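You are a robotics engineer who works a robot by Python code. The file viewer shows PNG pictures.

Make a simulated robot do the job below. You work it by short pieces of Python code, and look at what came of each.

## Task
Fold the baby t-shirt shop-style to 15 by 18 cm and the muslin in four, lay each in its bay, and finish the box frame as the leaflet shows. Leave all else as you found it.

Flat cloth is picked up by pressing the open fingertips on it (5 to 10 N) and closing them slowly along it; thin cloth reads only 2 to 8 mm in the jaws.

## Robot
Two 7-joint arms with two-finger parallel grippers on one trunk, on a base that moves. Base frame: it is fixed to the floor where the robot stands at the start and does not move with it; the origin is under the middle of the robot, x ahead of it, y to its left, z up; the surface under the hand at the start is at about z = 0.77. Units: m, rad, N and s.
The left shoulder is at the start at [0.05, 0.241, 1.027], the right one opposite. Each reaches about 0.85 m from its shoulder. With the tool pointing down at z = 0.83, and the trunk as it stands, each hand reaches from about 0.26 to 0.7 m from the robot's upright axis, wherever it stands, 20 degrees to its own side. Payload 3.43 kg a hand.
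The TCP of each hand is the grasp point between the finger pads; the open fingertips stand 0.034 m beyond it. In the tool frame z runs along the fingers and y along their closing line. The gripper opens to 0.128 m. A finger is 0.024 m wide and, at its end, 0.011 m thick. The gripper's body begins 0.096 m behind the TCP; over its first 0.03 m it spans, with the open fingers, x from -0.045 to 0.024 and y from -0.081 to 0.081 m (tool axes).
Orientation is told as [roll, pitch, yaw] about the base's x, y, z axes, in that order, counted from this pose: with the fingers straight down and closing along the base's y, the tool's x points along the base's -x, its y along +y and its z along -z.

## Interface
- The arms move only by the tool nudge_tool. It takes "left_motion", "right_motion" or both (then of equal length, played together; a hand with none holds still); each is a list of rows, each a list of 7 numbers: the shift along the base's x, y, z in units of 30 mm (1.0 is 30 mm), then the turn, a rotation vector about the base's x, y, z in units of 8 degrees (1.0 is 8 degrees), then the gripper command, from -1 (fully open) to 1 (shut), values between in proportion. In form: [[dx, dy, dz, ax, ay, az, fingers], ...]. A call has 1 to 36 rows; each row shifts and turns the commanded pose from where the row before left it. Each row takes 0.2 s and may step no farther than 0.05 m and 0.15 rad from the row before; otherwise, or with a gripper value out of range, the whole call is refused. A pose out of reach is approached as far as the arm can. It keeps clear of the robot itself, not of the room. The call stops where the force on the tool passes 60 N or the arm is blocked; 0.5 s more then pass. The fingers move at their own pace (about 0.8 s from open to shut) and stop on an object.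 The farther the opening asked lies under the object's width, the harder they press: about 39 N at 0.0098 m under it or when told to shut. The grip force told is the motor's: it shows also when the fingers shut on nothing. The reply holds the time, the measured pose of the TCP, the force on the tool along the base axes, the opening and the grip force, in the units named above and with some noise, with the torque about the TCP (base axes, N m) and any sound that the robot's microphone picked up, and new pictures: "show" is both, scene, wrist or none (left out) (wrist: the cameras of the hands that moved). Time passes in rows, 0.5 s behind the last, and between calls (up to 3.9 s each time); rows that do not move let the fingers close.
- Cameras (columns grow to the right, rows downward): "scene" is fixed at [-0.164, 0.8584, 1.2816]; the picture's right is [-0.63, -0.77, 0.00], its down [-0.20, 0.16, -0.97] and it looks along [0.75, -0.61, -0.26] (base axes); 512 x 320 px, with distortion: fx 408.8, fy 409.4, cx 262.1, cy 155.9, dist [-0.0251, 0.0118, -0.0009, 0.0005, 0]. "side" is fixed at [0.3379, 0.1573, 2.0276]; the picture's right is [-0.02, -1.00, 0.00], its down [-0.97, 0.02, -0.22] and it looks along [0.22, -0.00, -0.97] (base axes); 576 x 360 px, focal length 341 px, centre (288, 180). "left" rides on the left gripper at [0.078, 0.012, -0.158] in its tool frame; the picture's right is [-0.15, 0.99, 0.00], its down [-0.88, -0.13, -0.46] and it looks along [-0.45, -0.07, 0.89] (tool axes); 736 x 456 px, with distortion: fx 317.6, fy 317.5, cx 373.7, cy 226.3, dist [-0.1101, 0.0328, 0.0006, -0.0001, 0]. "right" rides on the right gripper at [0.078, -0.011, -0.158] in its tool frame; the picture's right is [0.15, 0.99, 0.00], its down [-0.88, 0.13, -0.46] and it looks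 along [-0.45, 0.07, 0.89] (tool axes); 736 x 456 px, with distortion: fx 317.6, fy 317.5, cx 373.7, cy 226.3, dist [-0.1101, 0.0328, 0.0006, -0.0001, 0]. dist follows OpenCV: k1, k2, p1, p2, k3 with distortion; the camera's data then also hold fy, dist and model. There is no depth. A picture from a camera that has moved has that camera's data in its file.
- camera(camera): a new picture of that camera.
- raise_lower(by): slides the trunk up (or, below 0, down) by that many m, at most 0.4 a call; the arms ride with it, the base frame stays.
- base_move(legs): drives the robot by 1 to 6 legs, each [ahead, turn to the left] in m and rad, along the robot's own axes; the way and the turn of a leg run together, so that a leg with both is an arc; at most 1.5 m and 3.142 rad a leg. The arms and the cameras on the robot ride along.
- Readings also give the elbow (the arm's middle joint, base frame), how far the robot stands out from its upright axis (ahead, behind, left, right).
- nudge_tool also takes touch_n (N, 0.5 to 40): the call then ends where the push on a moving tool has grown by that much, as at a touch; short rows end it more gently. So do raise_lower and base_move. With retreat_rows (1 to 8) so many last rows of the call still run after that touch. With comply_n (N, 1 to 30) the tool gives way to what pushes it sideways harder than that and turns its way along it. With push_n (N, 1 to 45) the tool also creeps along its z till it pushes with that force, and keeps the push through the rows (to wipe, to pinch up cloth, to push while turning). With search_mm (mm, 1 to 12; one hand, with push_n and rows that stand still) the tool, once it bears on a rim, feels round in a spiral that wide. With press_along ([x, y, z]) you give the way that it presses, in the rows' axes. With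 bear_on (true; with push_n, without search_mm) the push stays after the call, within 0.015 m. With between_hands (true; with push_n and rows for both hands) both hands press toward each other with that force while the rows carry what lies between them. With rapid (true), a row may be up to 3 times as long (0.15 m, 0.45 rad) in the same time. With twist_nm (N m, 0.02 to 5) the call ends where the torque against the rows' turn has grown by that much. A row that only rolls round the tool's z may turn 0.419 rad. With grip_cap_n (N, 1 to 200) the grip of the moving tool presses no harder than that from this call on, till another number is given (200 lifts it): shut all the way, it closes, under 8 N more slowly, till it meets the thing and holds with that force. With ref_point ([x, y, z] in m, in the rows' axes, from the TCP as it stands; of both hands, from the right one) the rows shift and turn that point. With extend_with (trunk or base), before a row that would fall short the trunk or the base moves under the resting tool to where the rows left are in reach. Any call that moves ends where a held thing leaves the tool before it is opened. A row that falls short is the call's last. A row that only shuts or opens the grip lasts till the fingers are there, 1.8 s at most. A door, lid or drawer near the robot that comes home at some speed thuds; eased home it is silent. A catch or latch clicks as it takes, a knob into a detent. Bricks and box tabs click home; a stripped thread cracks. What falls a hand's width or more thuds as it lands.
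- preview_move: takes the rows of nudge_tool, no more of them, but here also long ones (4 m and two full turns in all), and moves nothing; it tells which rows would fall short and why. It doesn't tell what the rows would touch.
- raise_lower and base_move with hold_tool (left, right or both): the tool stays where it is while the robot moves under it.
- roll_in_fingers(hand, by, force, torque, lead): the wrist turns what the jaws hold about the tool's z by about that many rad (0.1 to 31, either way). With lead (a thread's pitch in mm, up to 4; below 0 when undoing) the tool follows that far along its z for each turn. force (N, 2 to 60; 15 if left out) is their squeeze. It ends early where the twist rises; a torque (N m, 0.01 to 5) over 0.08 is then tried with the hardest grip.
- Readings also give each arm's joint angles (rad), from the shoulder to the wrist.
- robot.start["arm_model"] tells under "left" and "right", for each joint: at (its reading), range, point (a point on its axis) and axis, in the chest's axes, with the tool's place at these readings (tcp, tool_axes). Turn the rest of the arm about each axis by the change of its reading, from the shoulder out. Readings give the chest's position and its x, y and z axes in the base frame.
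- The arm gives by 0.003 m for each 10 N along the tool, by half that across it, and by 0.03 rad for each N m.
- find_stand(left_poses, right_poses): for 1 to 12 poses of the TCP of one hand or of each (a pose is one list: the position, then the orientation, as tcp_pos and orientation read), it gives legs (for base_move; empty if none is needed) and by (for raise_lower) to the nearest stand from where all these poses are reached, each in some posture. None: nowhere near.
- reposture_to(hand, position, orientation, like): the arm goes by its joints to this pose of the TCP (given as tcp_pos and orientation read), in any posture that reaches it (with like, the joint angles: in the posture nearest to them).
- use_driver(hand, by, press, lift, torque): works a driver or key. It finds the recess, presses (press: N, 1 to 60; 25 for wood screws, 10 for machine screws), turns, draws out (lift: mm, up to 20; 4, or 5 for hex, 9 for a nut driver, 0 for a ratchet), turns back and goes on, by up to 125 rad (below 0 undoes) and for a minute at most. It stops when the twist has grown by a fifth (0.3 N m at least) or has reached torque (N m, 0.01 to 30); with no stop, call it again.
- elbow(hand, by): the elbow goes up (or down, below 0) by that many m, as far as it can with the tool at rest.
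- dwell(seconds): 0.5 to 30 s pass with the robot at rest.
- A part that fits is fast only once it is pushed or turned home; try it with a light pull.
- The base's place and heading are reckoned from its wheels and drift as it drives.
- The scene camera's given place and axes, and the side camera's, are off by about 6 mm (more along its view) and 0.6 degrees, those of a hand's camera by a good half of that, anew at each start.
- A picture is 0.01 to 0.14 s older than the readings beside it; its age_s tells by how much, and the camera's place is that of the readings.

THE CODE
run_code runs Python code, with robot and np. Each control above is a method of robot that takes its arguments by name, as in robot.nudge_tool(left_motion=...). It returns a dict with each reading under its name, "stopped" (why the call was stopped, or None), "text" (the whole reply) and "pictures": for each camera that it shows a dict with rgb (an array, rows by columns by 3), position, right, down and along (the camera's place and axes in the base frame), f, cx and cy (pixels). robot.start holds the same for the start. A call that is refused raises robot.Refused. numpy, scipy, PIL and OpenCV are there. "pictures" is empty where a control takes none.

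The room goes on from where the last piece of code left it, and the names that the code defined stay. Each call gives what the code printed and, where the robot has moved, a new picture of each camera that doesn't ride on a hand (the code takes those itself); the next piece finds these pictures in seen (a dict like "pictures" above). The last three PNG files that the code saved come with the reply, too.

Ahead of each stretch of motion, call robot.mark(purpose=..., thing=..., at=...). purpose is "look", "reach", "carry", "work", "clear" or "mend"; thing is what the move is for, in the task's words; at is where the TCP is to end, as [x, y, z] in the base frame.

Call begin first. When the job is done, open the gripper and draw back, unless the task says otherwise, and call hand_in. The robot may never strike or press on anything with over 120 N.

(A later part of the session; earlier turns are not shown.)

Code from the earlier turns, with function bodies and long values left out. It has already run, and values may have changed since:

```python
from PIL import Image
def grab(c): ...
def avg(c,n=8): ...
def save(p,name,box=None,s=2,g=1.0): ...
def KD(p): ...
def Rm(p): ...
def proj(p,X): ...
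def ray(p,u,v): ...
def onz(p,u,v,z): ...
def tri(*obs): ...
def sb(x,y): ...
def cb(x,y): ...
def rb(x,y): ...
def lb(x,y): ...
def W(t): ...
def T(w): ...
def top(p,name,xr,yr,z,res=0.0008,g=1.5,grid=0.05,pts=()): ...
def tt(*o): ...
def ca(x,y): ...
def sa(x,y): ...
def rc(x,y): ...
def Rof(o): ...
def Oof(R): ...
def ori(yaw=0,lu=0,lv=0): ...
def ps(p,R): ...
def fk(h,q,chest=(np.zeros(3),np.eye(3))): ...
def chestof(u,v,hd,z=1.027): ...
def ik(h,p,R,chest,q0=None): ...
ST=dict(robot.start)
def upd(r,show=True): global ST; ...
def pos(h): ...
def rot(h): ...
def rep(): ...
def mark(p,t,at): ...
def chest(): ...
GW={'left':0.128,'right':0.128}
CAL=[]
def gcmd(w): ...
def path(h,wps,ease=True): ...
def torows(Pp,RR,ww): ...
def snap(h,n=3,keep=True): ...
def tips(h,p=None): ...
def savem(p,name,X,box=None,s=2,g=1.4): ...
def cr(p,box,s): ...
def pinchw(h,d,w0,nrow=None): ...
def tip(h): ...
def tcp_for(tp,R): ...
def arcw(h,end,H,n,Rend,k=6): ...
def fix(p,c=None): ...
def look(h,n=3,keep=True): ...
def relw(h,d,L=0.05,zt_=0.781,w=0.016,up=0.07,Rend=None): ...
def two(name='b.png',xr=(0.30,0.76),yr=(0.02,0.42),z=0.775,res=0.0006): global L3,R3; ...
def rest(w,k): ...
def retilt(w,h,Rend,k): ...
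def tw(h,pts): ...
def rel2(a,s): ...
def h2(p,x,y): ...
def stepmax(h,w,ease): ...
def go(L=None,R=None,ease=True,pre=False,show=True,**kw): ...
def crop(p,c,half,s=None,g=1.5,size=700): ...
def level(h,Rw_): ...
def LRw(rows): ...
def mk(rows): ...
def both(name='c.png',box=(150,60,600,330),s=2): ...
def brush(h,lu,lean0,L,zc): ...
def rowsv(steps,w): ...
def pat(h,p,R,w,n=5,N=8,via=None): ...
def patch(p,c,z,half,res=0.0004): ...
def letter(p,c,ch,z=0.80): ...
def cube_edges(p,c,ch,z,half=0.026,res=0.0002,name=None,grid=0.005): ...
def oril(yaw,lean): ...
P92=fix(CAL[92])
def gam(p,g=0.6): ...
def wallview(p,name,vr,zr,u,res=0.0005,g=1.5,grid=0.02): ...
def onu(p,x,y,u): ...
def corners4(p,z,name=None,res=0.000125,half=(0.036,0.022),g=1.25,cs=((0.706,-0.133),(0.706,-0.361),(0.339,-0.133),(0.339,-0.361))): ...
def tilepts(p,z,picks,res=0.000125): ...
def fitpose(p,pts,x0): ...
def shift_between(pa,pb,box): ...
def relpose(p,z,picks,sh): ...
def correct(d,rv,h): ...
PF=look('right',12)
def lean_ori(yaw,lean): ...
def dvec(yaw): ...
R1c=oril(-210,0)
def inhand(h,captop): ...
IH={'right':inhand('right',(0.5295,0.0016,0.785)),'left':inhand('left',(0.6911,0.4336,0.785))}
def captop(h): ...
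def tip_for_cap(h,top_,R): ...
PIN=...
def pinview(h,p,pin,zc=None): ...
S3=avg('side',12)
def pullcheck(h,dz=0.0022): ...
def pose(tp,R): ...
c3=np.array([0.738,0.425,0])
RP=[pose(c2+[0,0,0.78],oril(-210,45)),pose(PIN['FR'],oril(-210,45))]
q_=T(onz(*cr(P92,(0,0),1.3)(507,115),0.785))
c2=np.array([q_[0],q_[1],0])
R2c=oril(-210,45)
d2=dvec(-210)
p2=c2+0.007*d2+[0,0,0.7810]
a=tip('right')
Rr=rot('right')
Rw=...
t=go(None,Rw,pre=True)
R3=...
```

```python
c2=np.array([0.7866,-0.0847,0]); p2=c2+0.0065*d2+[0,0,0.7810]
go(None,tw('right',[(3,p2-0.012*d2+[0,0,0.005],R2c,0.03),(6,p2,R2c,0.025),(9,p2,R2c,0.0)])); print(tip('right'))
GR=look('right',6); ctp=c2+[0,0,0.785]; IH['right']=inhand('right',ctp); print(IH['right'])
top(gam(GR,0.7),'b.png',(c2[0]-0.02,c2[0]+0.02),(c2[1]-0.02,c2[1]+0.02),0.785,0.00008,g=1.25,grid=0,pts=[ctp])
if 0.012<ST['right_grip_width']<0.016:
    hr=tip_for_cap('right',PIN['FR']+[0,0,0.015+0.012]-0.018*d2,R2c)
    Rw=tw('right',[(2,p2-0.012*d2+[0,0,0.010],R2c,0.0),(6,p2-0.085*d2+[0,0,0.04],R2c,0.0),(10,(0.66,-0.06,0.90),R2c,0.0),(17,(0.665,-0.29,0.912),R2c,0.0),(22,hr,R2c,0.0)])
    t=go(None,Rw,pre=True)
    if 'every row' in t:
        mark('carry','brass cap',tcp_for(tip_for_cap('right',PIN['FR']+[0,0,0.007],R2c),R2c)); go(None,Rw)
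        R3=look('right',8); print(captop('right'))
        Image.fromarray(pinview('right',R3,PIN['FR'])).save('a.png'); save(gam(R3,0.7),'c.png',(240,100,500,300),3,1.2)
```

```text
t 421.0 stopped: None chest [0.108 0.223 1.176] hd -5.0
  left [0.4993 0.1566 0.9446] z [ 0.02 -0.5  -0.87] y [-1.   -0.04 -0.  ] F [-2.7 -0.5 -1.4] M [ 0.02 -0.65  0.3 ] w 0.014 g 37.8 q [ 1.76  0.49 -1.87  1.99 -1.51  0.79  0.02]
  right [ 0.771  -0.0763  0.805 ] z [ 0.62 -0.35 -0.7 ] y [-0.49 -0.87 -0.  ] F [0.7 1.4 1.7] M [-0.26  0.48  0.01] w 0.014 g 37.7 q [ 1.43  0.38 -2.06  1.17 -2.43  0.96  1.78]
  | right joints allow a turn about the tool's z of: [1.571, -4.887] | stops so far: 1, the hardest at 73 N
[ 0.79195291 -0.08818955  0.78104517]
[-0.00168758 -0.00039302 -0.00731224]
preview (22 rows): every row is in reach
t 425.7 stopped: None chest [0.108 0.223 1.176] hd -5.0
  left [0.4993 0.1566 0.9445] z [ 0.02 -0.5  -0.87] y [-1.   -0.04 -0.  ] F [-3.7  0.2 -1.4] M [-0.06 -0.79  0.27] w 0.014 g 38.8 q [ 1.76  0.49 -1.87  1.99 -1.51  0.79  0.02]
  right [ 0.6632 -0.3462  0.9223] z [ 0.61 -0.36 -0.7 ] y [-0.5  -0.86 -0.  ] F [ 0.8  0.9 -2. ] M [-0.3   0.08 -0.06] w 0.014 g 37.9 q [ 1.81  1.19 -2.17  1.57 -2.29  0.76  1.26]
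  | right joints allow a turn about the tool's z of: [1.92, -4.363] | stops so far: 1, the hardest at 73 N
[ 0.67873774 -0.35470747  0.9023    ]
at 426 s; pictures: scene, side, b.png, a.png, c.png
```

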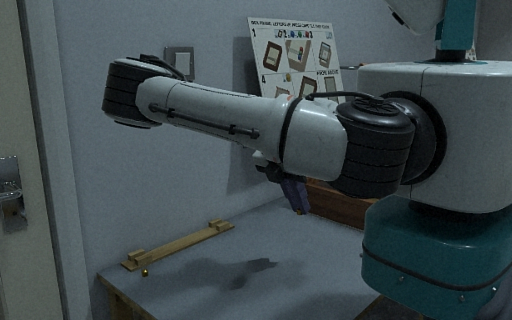

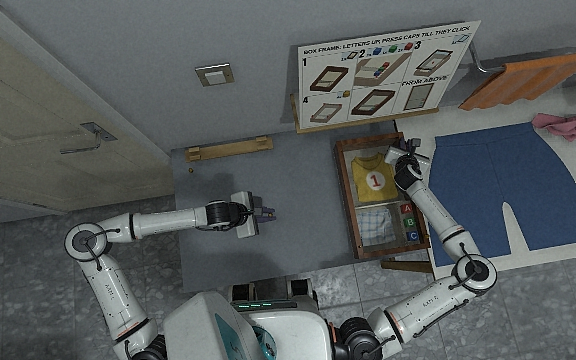

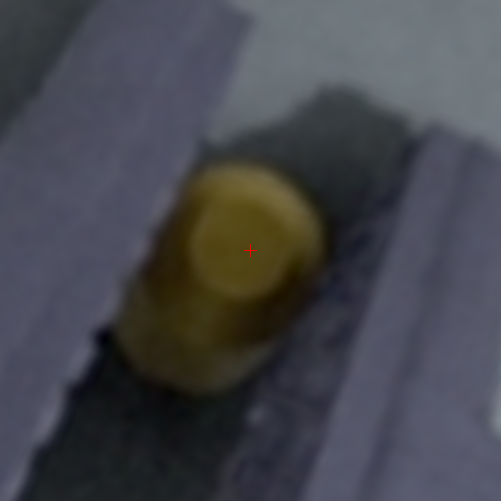

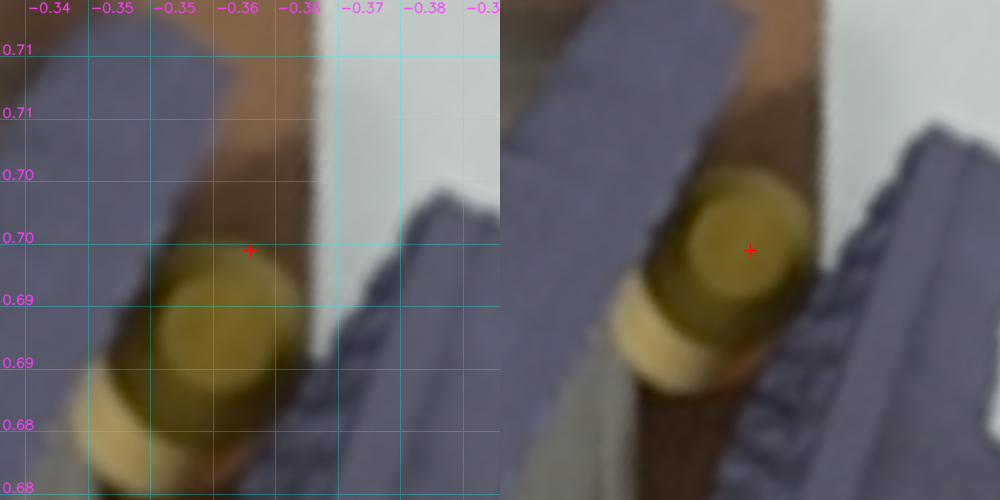

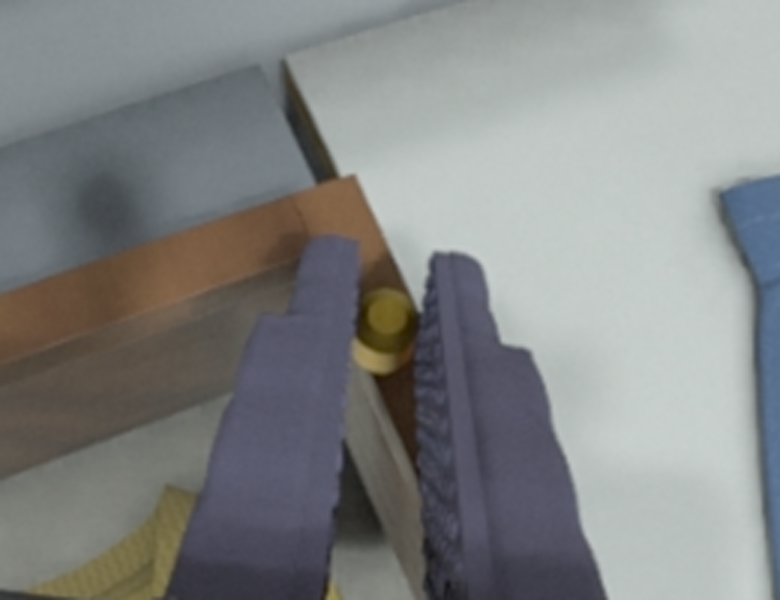

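```python
IH['right']=inhand('right',captop('right')+[0.0005,0.0006,0])
Image.fromarray(np.hstack([top(gam(p,0.7),None,(0.68,0.745),(-0.385,-0.335),0.867,0.0001,g=1.2,grid=0.01) for p in (PF,R3)])).save('a.png')
```

```text
at 426 s; pictures: a.png
```

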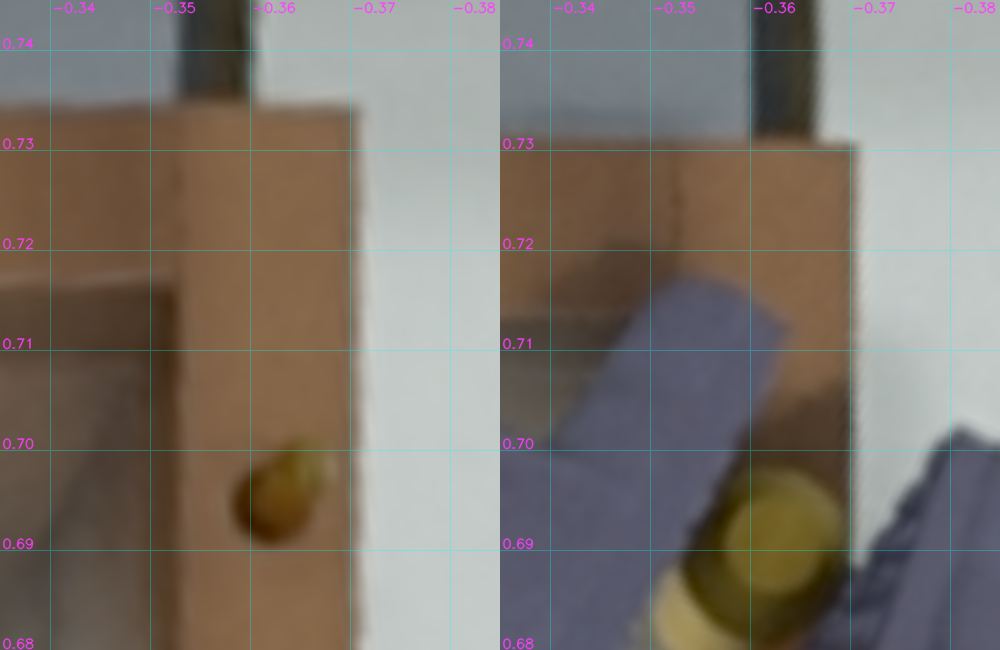

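```python
PIN['FR']=np.array([0.6912,-0.3625,0.875])
b=tip_for_cap('right',PIN['FR']+[0,0,0.015],R2c)
mark('work','brass cap',tcp_for(b-[0,0,0.008],R2c))
go(None,tw('right',[(4,b+[0,0,0.006],R2c,0.0),(7,b+[0,0,0.001],R2c,0.0),(13,b-[0,0,0.009],R2c,0.0)]),touch_n=9); print('bottom',captop('right')-[0,0,0.015])
R3=look('right',4); save(gam(R3,0.7),'c.png',(290,130,450,270),5,1.2)
```

```text
t 428.6 stopped: None chest [0.107 0.224 1.175] hd -5.0
  left [0.499  0.1568 0.9448] z [ 0.02 -0.5  -0.87] y [-1.   -0.04 -0.  ] F [-3.5 -0.4 -1.4] M [ 0.04 -0.79  0.29] w 0.014 g 38.7 q [ 1.76  0.49 -1.87  1.99 -1.51  0.79  0.02]
  right [ 0.6756 -0.3545  0.9037] z [ 0.61 -0.36 -0.71] y [-0.5  -0.87  0.  ] F [-0.  -1.   3.8] M [-0.13  0.14  0.13] w 0.014 g 37.2 q [ 1.7   1.15 -2.09  1.47 -2.28  0.71  1.24]
  | right joints allow a turn about the tool's z of: [1.92, -4.363] | stops so far: 1, the hardest at 73 N
bottom [ 0.69158214 -0.36253708  0.86865873]
at 429 s; pictures: scene, side, c.png
```

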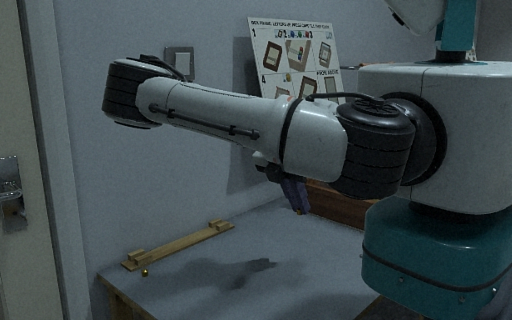

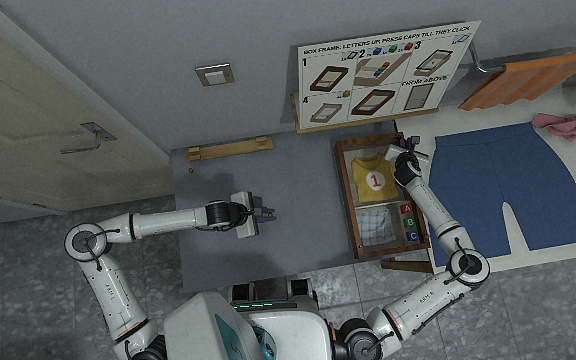

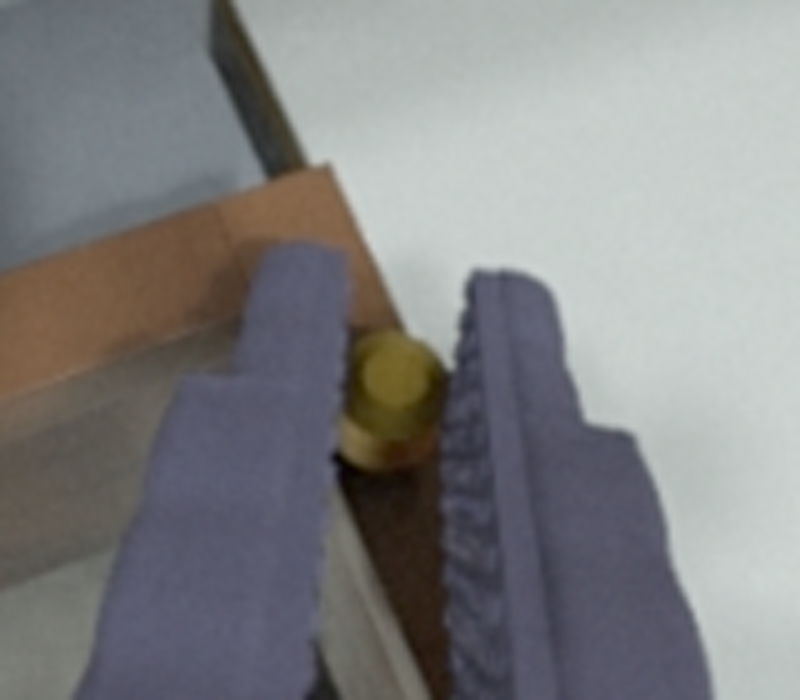

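```python
import inspect
print(tip('right'), captop('right'))
mark('work','press cap home on far-right pin of the box frame',pos('right')-[0,0,0.002])
r=robot.nudge_tool(right_motion=[[0,0,0,0,0,0,1.0]]*8,push_n=33,press_along=[0,0,-1]); upd(r)
print(tip('right'), captop('right'))
```

```text
[ 0.69639109 -0.36668262  0.87969721] [ 0.69158214 -0.36253708  0.88365873]
t 430.4 stopped: None chest [0.104 0.226 1.176] hd -5.0
  left [0.4966 0.1585 0.946 ] z [ 0.03 -0.5  -0.86] y [-1.   -0.04 -0.01] F [-2.6  0.6 -1.3] M [-0.07 -0.66  0.13] w 0.014 g 37.9 q [ 1.76  0.49 -1.87  1.99 -1.51  0.79  0.02]
  right [ 0.6756 -0.3545  0.8997] z [ 0.63 -0.37 -0.68] y [-0.51 -0.86  0.  ] F [-7.9 -3.4 32.4] M [-0.36 -0.02  0.04] w 0.014 g 37.4 q [ 1.65  1.14 -2.07  1.47 -2.37  0.7   1.31]
  | right joints allow a turn about the tool's z of: [1.92, -4.538] | stops so far: 1, the hardest at 73 N
[ 0.69699542 -0.36719127  0.87650466] [ 0.69210127 -0.36295377  0.88025913]
at 430 s; pictures: scene, side
```

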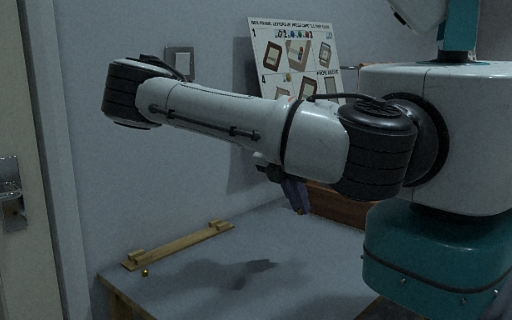

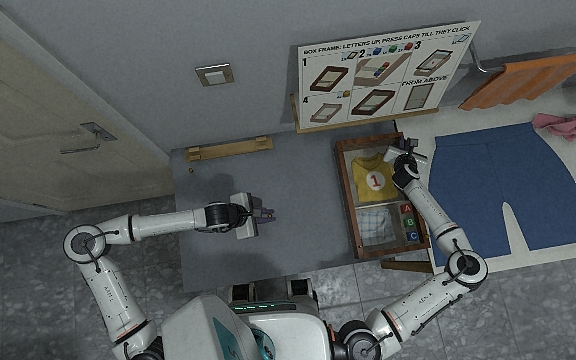

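```python
print(ST['text'])
p=look('right')
save(p,'r1.png',None,1.5,1.0) if False else None
import PIL.Image as I
im=p['rgb']; 
g=(255*(im/255.)**0.6).astype(np.uint8)
I.fromarray(g).resize((1472,912),I.LANCZOS).save('r1.png')
I.fromarray(g[200:400,260:500]).resize((1200,1000),I.LANCZOS).save('r2.png')
```

```text
clock: 430.4
left_tcp_pos: [0.4685, 0.2285, 0.946]
left_orientation: [-0.009, 0.527, 1.754]
left_contact_force: [-2.7, 0.2, -1.3]
left_mean force: [-2.29, -0.26, -1.22]
left_moment: [0.03, -0.66, 0.13]
left_grip_width: 0.014
left_gripper_force: 37.9
left_joint angles: [1.763, 0.49, -1.871, 1.986, -1.511, 0.789, 0.023]
left_elbow: [0.38, 0.626, 1.224]
right_tcp_pos: [0.7197, -0.2533, 0.8997]
right_orientation: [0.004, 0.82, 2.758]
right_contact_force: [-7.3, -4.5, 32.4]
right_mean force: [-4.51, -3.46, 23.06]
right_moment: [-0.35, -0.07, 0.04]
right_grip_width: 0.014
right_gripper_force: 37.4
right_joint angles: [1.653, 1.145, -2.072, 1.47, -2.367, 0.695, 1.309]
right_elbow: [0.299, -0.267, 1.178]
right joints allow a turn about the tool's z of: [1.92, -4.538]
trunk travel left (down, up): [-0.347, 0.054]
robot x, y, heading: [0.0773, 0.2374, 0.057]
stands out: [0.65, 0.28, 0.44, 0.58]
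chest position: [0.0702, 0.2387, 1.1755]
chest axes: [[0.9982, 0.0595, 0.0045], [-0.0594, 0.9982, -0.0027], [-0.0046, 0.0024, 1.0]]
stops so far: 1, the hardest at 73 N
at 430 s; pictures: r1.png, r2.png
```

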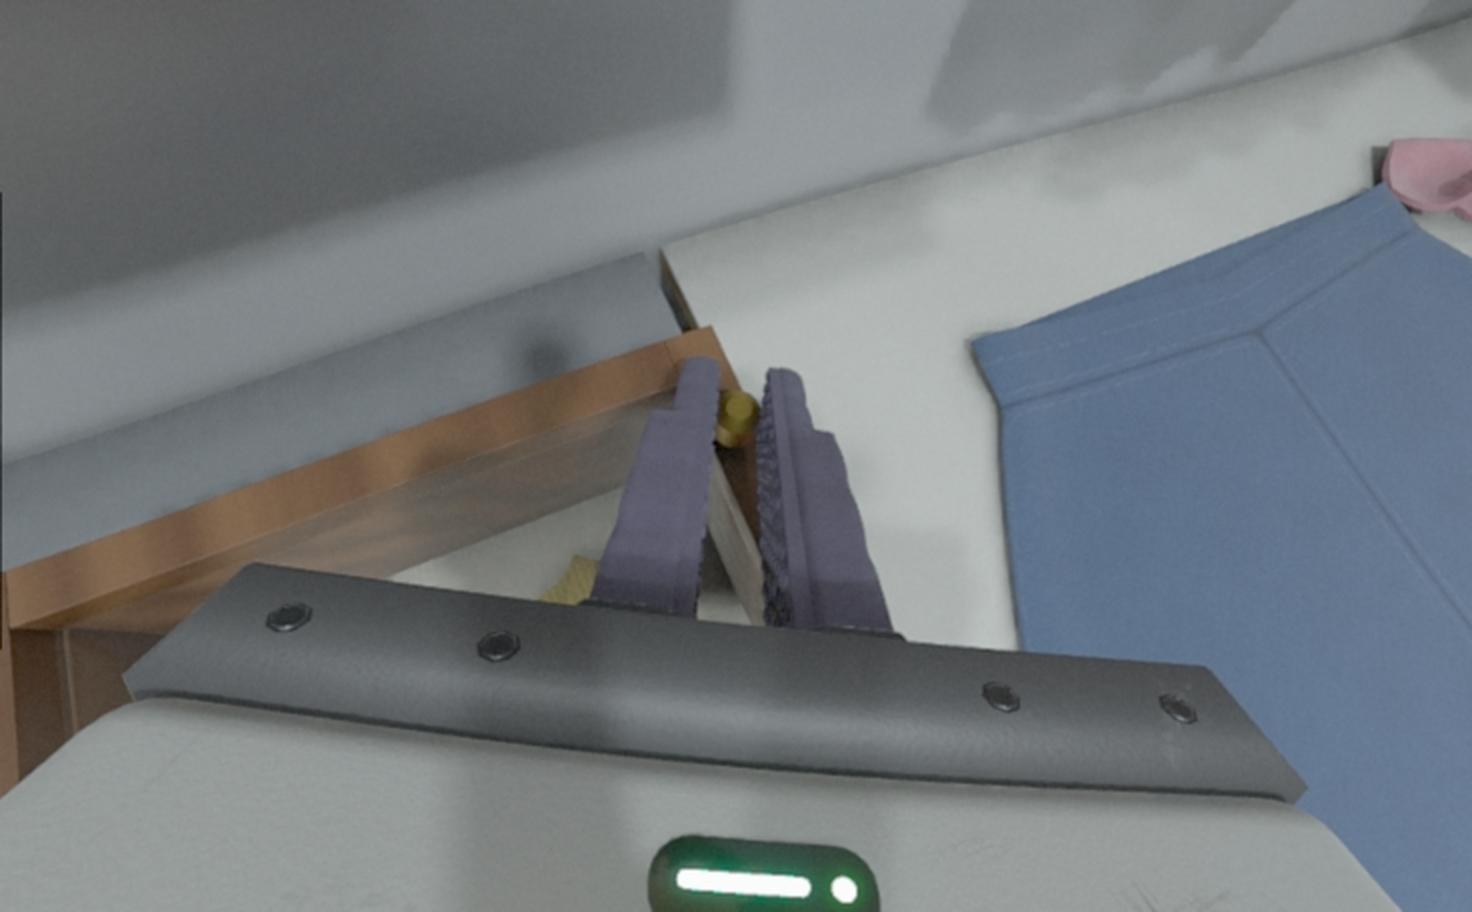

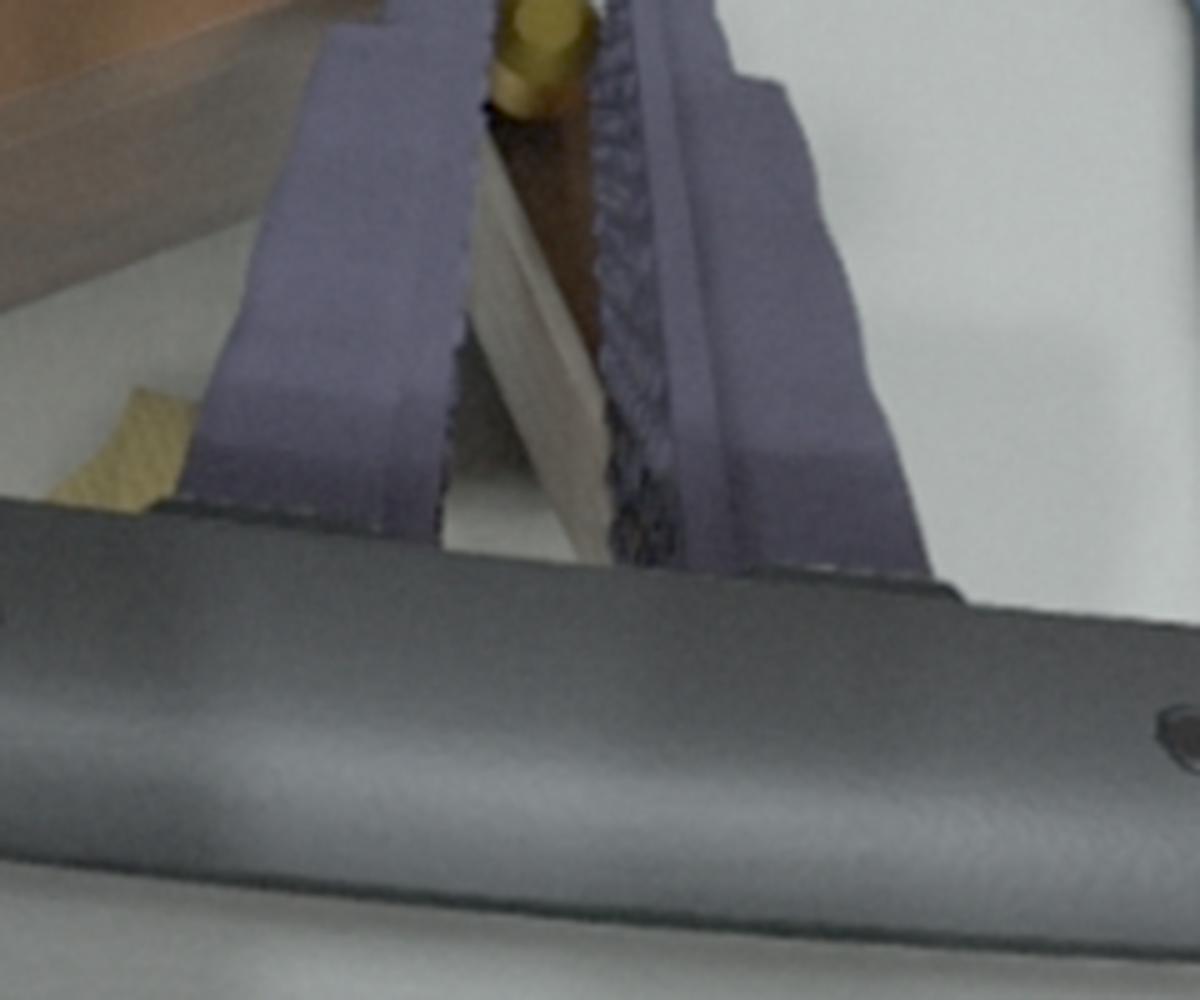

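```python
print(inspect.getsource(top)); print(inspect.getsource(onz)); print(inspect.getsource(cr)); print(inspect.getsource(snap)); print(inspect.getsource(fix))
I.fromarray(pinview('right',p,PIN['FR'])).save('r1.png')
I.fromarray(g[165:245,330:410]).resize((960,960),I.BICUBIC).save('r2.png')
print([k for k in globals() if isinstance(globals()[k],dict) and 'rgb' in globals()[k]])
```

```text
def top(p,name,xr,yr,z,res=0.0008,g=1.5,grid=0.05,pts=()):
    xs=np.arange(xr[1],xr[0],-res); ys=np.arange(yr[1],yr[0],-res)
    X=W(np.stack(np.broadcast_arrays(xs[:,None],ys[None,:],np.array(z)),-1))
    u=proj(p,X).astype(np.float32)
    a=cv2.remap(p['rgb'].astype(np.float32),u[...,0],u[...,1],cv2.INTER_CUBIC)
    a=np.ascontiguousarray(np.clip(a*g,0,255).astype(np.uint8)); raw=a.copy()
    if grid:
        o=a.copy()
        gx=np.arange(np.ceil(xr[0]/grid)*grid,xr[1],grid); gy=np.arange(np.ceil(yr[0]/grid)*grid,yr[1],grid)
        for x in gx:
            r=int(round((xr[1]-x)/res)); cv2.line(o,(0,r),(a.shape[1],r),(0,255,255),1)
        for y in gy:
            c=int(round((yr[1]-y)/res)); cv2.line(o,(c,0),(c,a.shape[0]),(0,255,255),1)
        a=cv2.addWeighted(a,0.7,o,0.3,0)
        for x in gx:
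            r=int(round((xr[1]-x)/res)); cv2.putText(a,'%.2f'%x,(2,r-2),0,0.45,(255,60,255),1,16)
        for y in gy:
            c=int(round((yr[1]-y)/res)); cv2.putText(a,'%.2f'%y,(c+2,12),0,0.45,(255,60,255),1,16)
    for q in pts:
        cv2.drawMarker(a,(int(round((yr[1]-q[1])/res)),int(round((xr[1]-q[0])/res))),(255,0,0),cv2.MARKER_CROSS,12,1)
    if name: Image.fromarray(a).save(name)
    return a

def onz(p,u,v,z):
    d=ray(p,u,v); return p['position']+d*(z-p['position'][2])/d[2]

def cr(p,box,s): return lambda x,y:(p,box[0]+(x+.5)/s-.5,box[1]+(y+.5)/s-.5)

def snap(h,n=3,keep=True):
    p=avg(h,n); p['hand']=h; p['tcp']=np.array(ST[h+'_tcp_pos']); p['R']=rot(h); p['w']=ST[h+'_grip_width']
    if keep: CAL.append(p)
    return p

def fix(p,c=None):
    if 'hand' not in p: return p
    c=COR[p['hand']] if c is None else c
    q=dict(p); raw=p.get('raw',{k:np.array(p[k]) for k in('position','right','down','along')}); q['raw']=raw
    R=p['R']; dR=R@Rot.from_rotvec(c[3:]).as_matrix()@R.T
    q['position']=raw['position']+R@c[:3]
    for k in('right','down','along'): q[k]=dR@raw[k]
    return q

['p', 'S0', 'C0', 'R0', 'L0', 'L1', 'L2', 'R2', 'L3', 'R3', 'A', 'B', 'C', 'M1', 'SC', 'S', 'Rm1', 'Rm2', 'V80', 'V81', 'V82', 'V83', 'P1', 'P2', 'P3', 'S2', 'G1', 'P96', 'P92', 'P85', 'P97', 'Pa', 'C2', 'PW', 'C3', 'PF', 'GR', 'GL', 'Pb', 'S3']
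at 430 s; pictures: r1.png, r2.png
```

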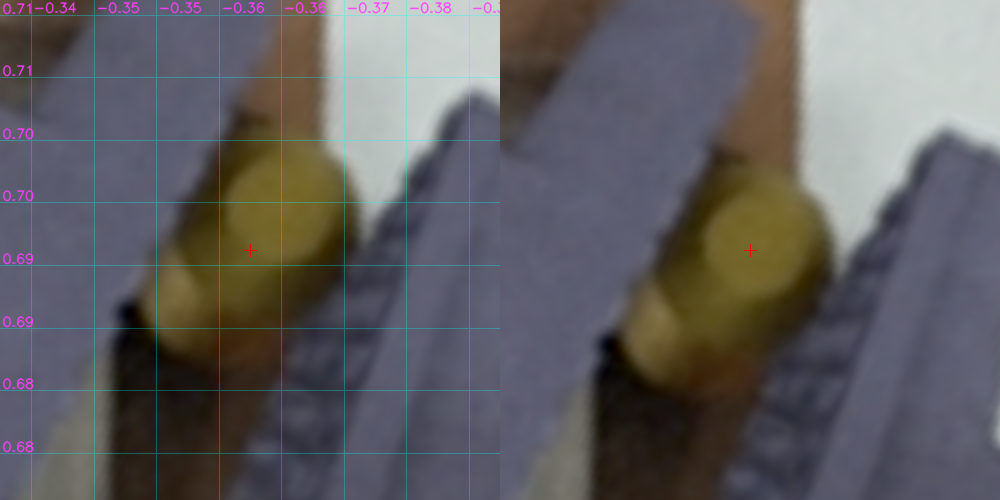

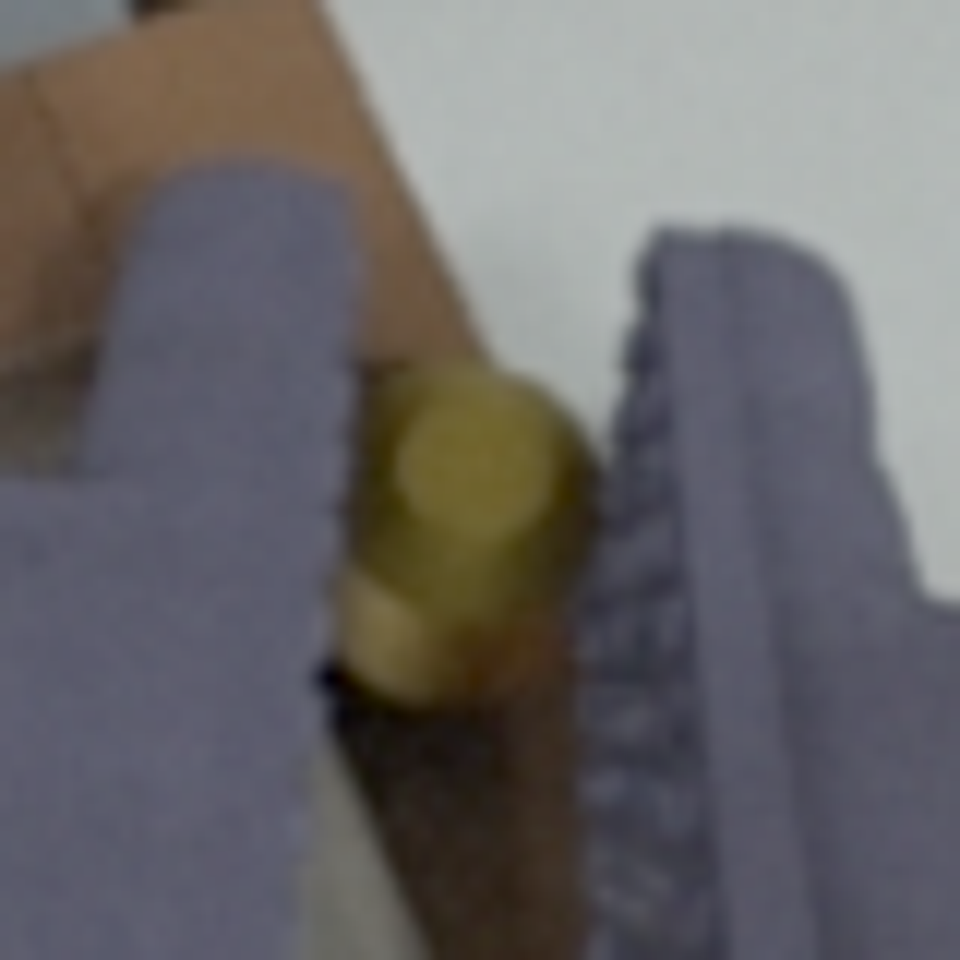

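```python
rs=[c for c in CAL if c['hand']=='right'][-4:]
for c in rs: print(T(c['tcp']).round(4), c['w'])
pa,pb=fix(rs[-2]),fix(rs[-1])
row1=np.hstack([top(gam(q,0.7),None,(0.675,0.715),(-0.3825,-0.3425),0.8837,0.00008,g=1.2,grid=0.005,pts=[(0.6916,-0.3625)])[:500,:500] for q in (pa,pb)])
row2=np.hstack([top(gam(q,0.7),None,(0.705,0.745),(-0.3825,-0.3425),0.867,0.00008,g=1.2,grid=0.005)[:500,:500] for q in (pa,pb)])
I.fromarray(np.vstack([row1,row2])).save('r1.png')
```

```text
[ 0.771  -0.0763  0.805 ] 0.014
[ 0.6632 -0.3462  0.9223] 0.014
[ 0.6756 -0.3545  0.9037] 0.014
[ 0.6756 -0.3545  0.8997] 0.014
at 430 s; pictures: r1.png
```

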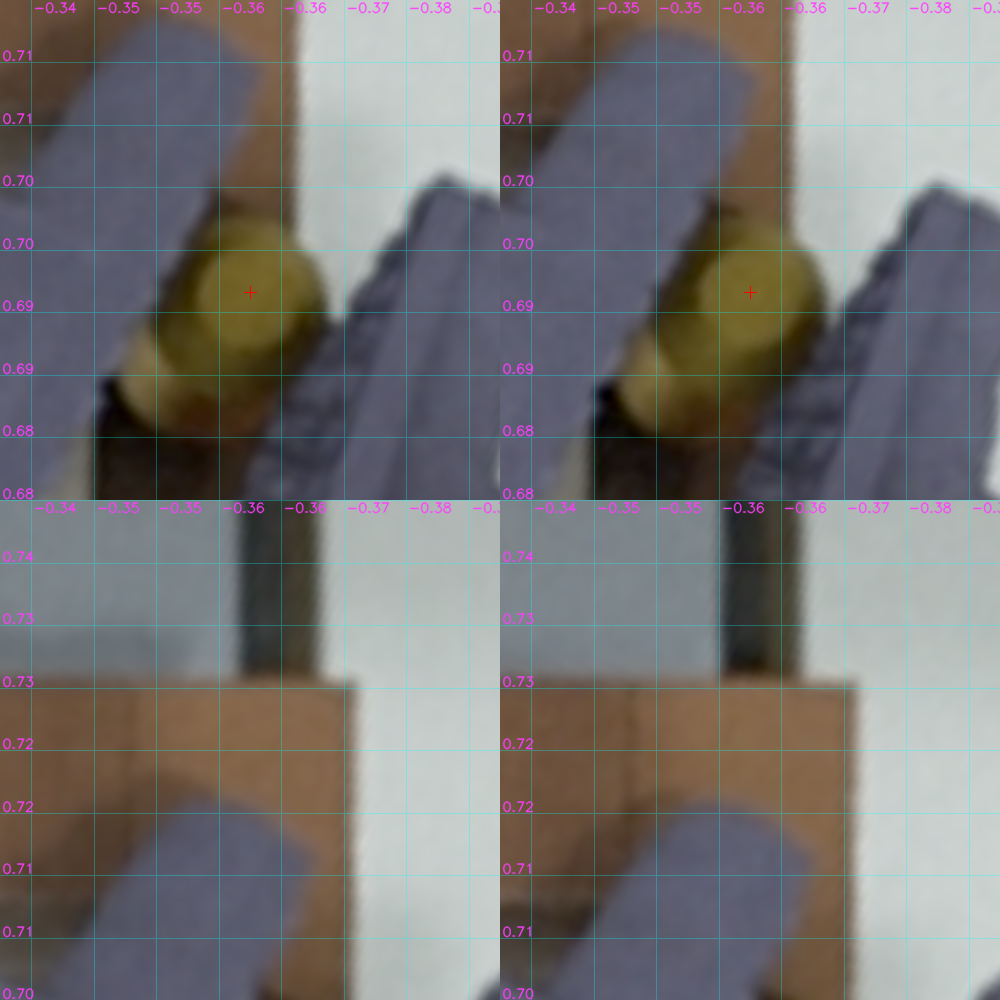

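```python
r=robot.dwell(seconds=0.5); upd(r); print(tip('right'))
print([l for l in r['text'].split('\n') if 'mean' in l])
```

```text
t 430.9 stopped: None chest [0.104 0.226 1.175] hd -5.0
  left [0.4966 0.1586 0.9461] z [ 0.03 -0.5  -0.86] y [-1.   -0.04 -0.01] F [-2.7  0.5 -1.4] M [-0.08 -0.64  0.12] w 0.014 g 38.8 q [ 1.76  0.49 -1.87  1.99 -1.51  0.79  0.02]
  right [ 0.6756 -0.3544  0.8997] z [ 0.63 -0.37 -0.68] y [-0.51 -0.86  0.  ] F [-7.8 -3.4 32.1] M [-0.37 -0.03  0.05] w 0.014 g 37.4 q [ 1.66  1.14 -2.07  1.47 -2.37  0.7   1.31]
  | stops so far: 1, the hardest at 73 N
[ 0.69700985 -0.36709231  0.87650466]
['left_mean force: [-2.67, 0.08, -1.37]', 'right_mean force: [-7.22, -4.49, 32.28]']
at 431 s; pictures: scene, side
```

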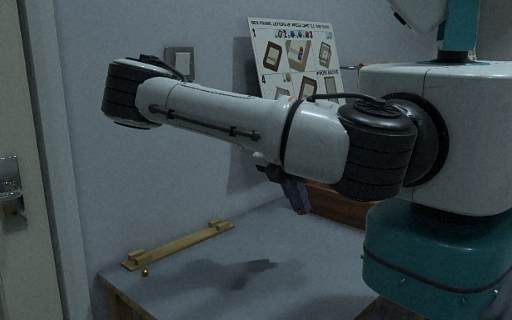

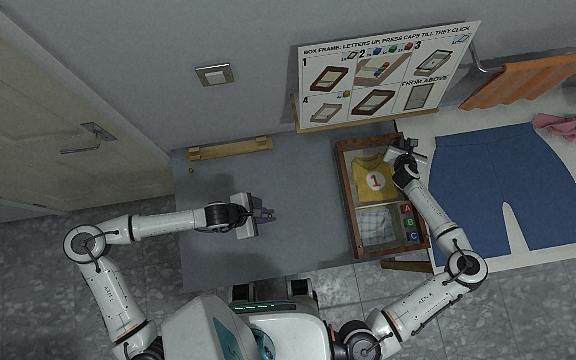

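```python
mark('work','press cap home on far-right pin of the box frame',pos('right')-[0,0,0.002])
r=robot.nudge_tool(right_motion=[[0,0,0,0,0,0,1.0]]*8,push_n=43,press_along=[0,0,-1]); upd(r)
print(tip('right'), captop('right'))
pc=look('right')
row1=np.hstack([top(gam(q,0.7),None,(0.675,0.715),(-0.3825,-0.3425),0.8837,0.00008,g=1.2,grid=0.005,pts=[(0.6916,-0.3625)])[:500,:500] for q in (pb,pc)])
row2=np.hstack([top(gam(q,0.7),None,(0.705,0.745),(-0.3825,-0.3425),0.867,0.00008,g=1.2,grid=0.005)[:500,:500] for q in (pb,pc)])
I.fromarray(np.vstack([row1,row2])).save('r1.png')
```

```text
t 432.7 stopped: None chest [0.103 0.227 1.175] hd -5.0
  left [0.4957 0.1592 0.9469] z [ 0.03 -0.5  -0.86] y [-1.   -0.04 -0.01] F [-2.9  0.3 -1.5] M [-0.04 -0.68  0.13] w 0.014 g 38.7 q [ 1.76  0.49 -1.87  1.99 -1.51  0.79  0.02]
  right [ 0.6754 -0.3543  0.8994] z [ 0.64 -0.38 -0.67] y [-0.51 -0.86  0.  ] F [-11.4  -3.1  42.5] M [-0.46 -0.05  0.  ] w 0.014 g 37.6 q [ 1.64  1.14 -2.06  1.47 -2.39  0.69  1.33]
  | right joints allow a turn about the tool's z of: [1.92, -4.538] | stops so far: 1, the hardest at 73 N
[ 0.69701982 -0.36713559  0.87647951] [ 0.69209887 -0.36286761  0.88016376]
at 433 s; pictures: scene, side, r1.png
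```

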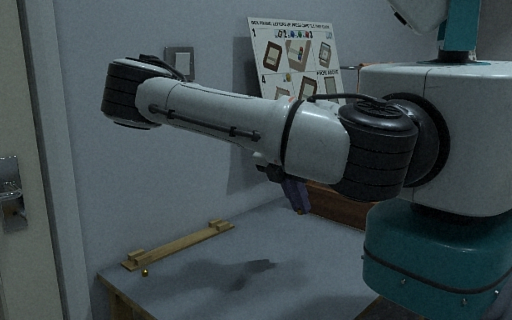

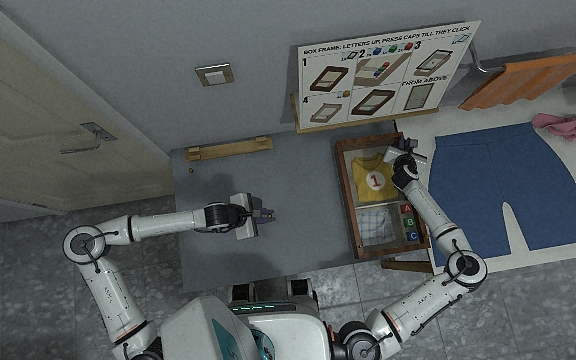

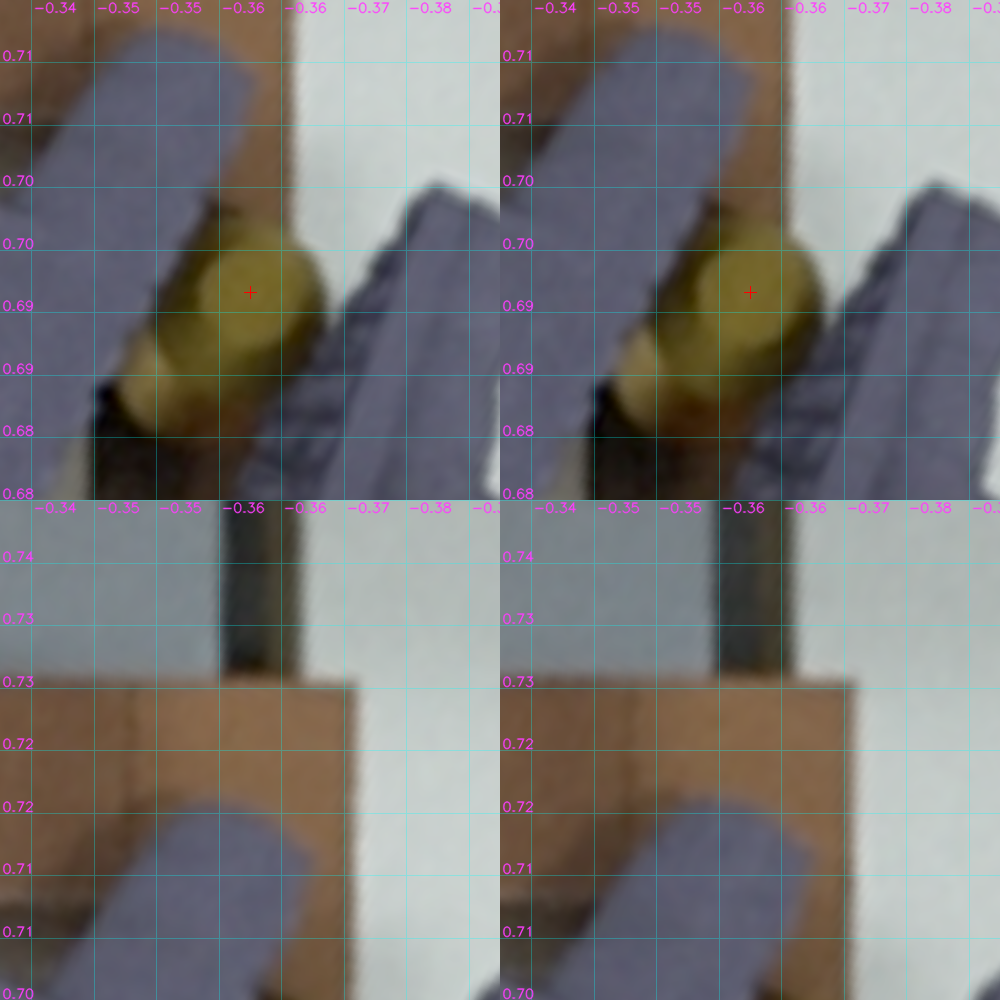

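```python
mark('mend','cap on far-right pin: let go and set shut fingertips over its top',tcp_for([0.699,-0.3668,0.897],R2c))
rows=rowsv([(0,0,0.0045),(0,0,0.004)],0.0)+rowsv([(0,0,0)],0.024)+rowsv([(0.001,0,0.009),(0.0016,0,0.010)],0.024)+rowsv([(0,0,0.001)],0.0)
r=robot.nudge_tool(right_motion=rows); upd(r); GW['right']=0.0
print(tip('right'))
pd=look('right')
g=(255*(pd['rgb']/255.)**0.6).astype(np.uint8)
I.fromarray(g[150:290,300:440]).resize((980,980),I.BICUBIC).save('r2.png')
```

```text
t 434.8 stopped: None chest [0.107 0.224 1.175] hd -5.0
  left [0.499  0.1568 0.9455] z [ 0.03 -0.5  -0.87] y [-1.   -0.04 -0.  ] F [-3.1 -2.  -1.1] M [ 0.15 -0.61  0.22] w 0.014 g 38.4 q [ 1.76  0.49 -1.87  1.99 -1.51  0.79  0.02]
  right [ 0.6778 -0.3544  0.9003] z [ 0.61 -0.36 -0.7 ] y [-0.5  -0.87  0.  ] F [-1.4 -1.1  4.1] M [-0.18  0.22  0.07] w 0.0137 g 39.4 q [ 1.67  1.14 -2.06  1.46 -2.29  0.71  1.23]
  | right joints allow a turn about the tool's z of: [1.92, -4.363] | stops so far: 1, the hardest at 73 N
[ 0.69873284 -0.36644101  0.87634517]
at 435 s; pictures: scene, side, r2.png
```

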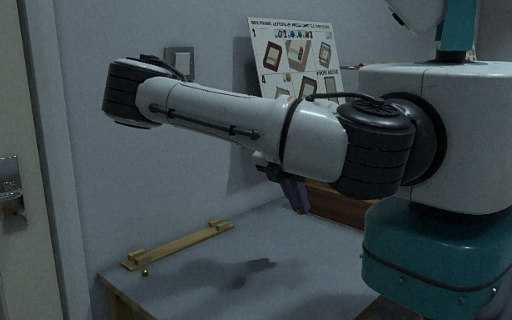

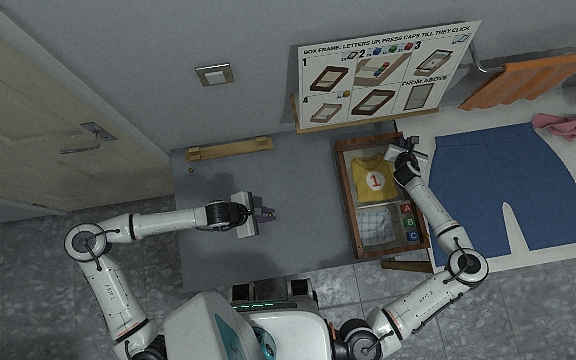

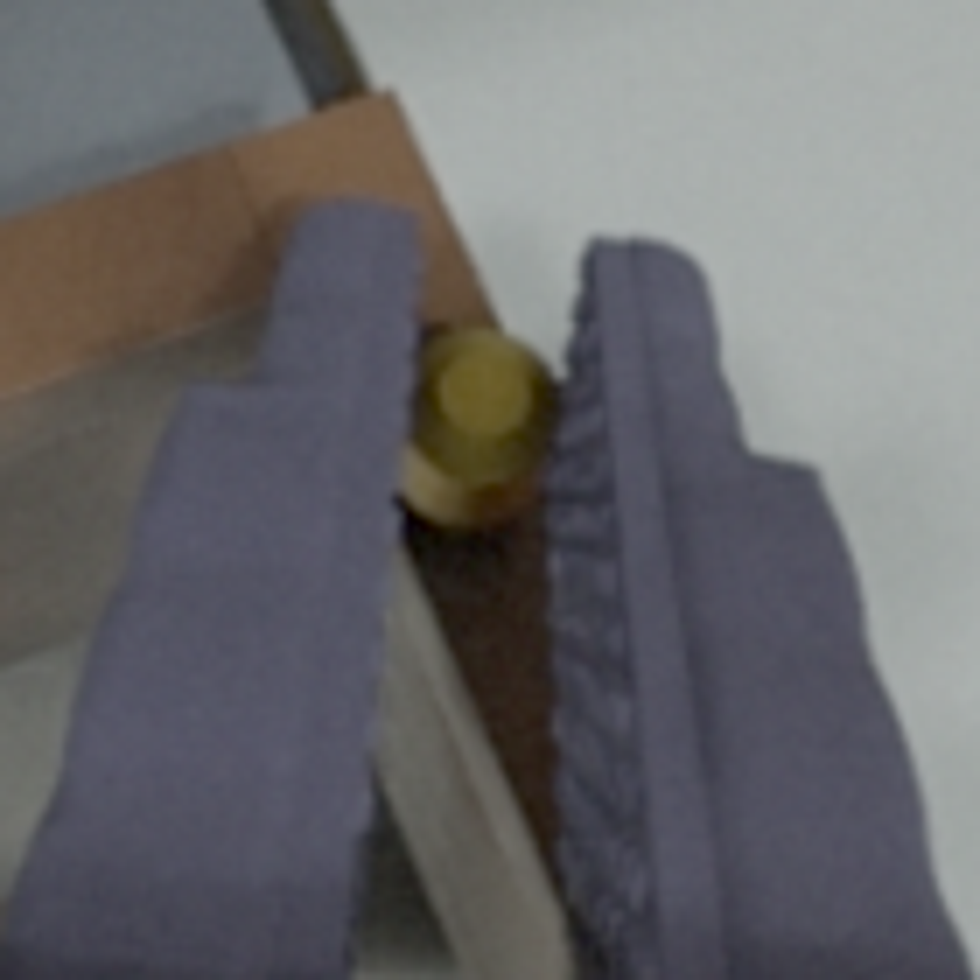

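```python
I.fromarray(np.hstack([top(gam(q,0.7),None,(0.68,0.745),(-0.39,-0.33),0.867,0.00012,g=1.2,grid=0.005)[:540,:500] for q in (pc,pd)])).save('r1.png')
mark('mend','cap on far-right pin: set shut fingertips over its top',tcp_for([0.699,-0.3668,0.897],R2c))
rows=rowsv([(0,0,0.001)],0.024)+rowsv([(0,0,0.001),(0,0,0.010),(0.0003,-0.0003,0.011)],0.024)
r=robot.nudge_tool(right_motion=rows); upd(r); GW['right']=0.024
print(tip('right'))
pe=look('right')
g=(255*(pe['rgb']/255.)**0.6).astype(np.uint8)
I.fromarray(g[150:290,300:440]).resize((980,980),I.BICUBIC).save('r2.png')
```

```text
t 436.1 stopped: None chest [0.108 0.223 1.175] hd -5.0
  left [0.4993 0.1566 0.9449] z [ 0.02 -0.5  -0.87] y [-1.   -0.04 -0.  ] F [-3.2 -1.9 -1. ] M [ 0.19 -0.64  0.26] w 0.014 g 38.6 q [ 1.76  0.49 -1.87  1.99 -1.51  0.79  0.02]
  right [ 0.6784 -0.3546  0.9199] z [ 0.61 -0.35 -0.71] y [-0.5  -0.87  0.01] F [ 1.8  0.4 -0.7] M [-0.27  0.37 -0.12] w 0.0238 g 0.0 q [ 1.71  1.16 -2.04  1.48 -2.23  0.76  1.16]
  | right joints allow a turn about the tool's z of: [1.92, -4.363] | stops so far: 1, the hardest at 73 N
[ 0.69898802 -0.36668464  0.8956583 ]
at 436 s; pictures: scene, side, r1.png, r2.png
```

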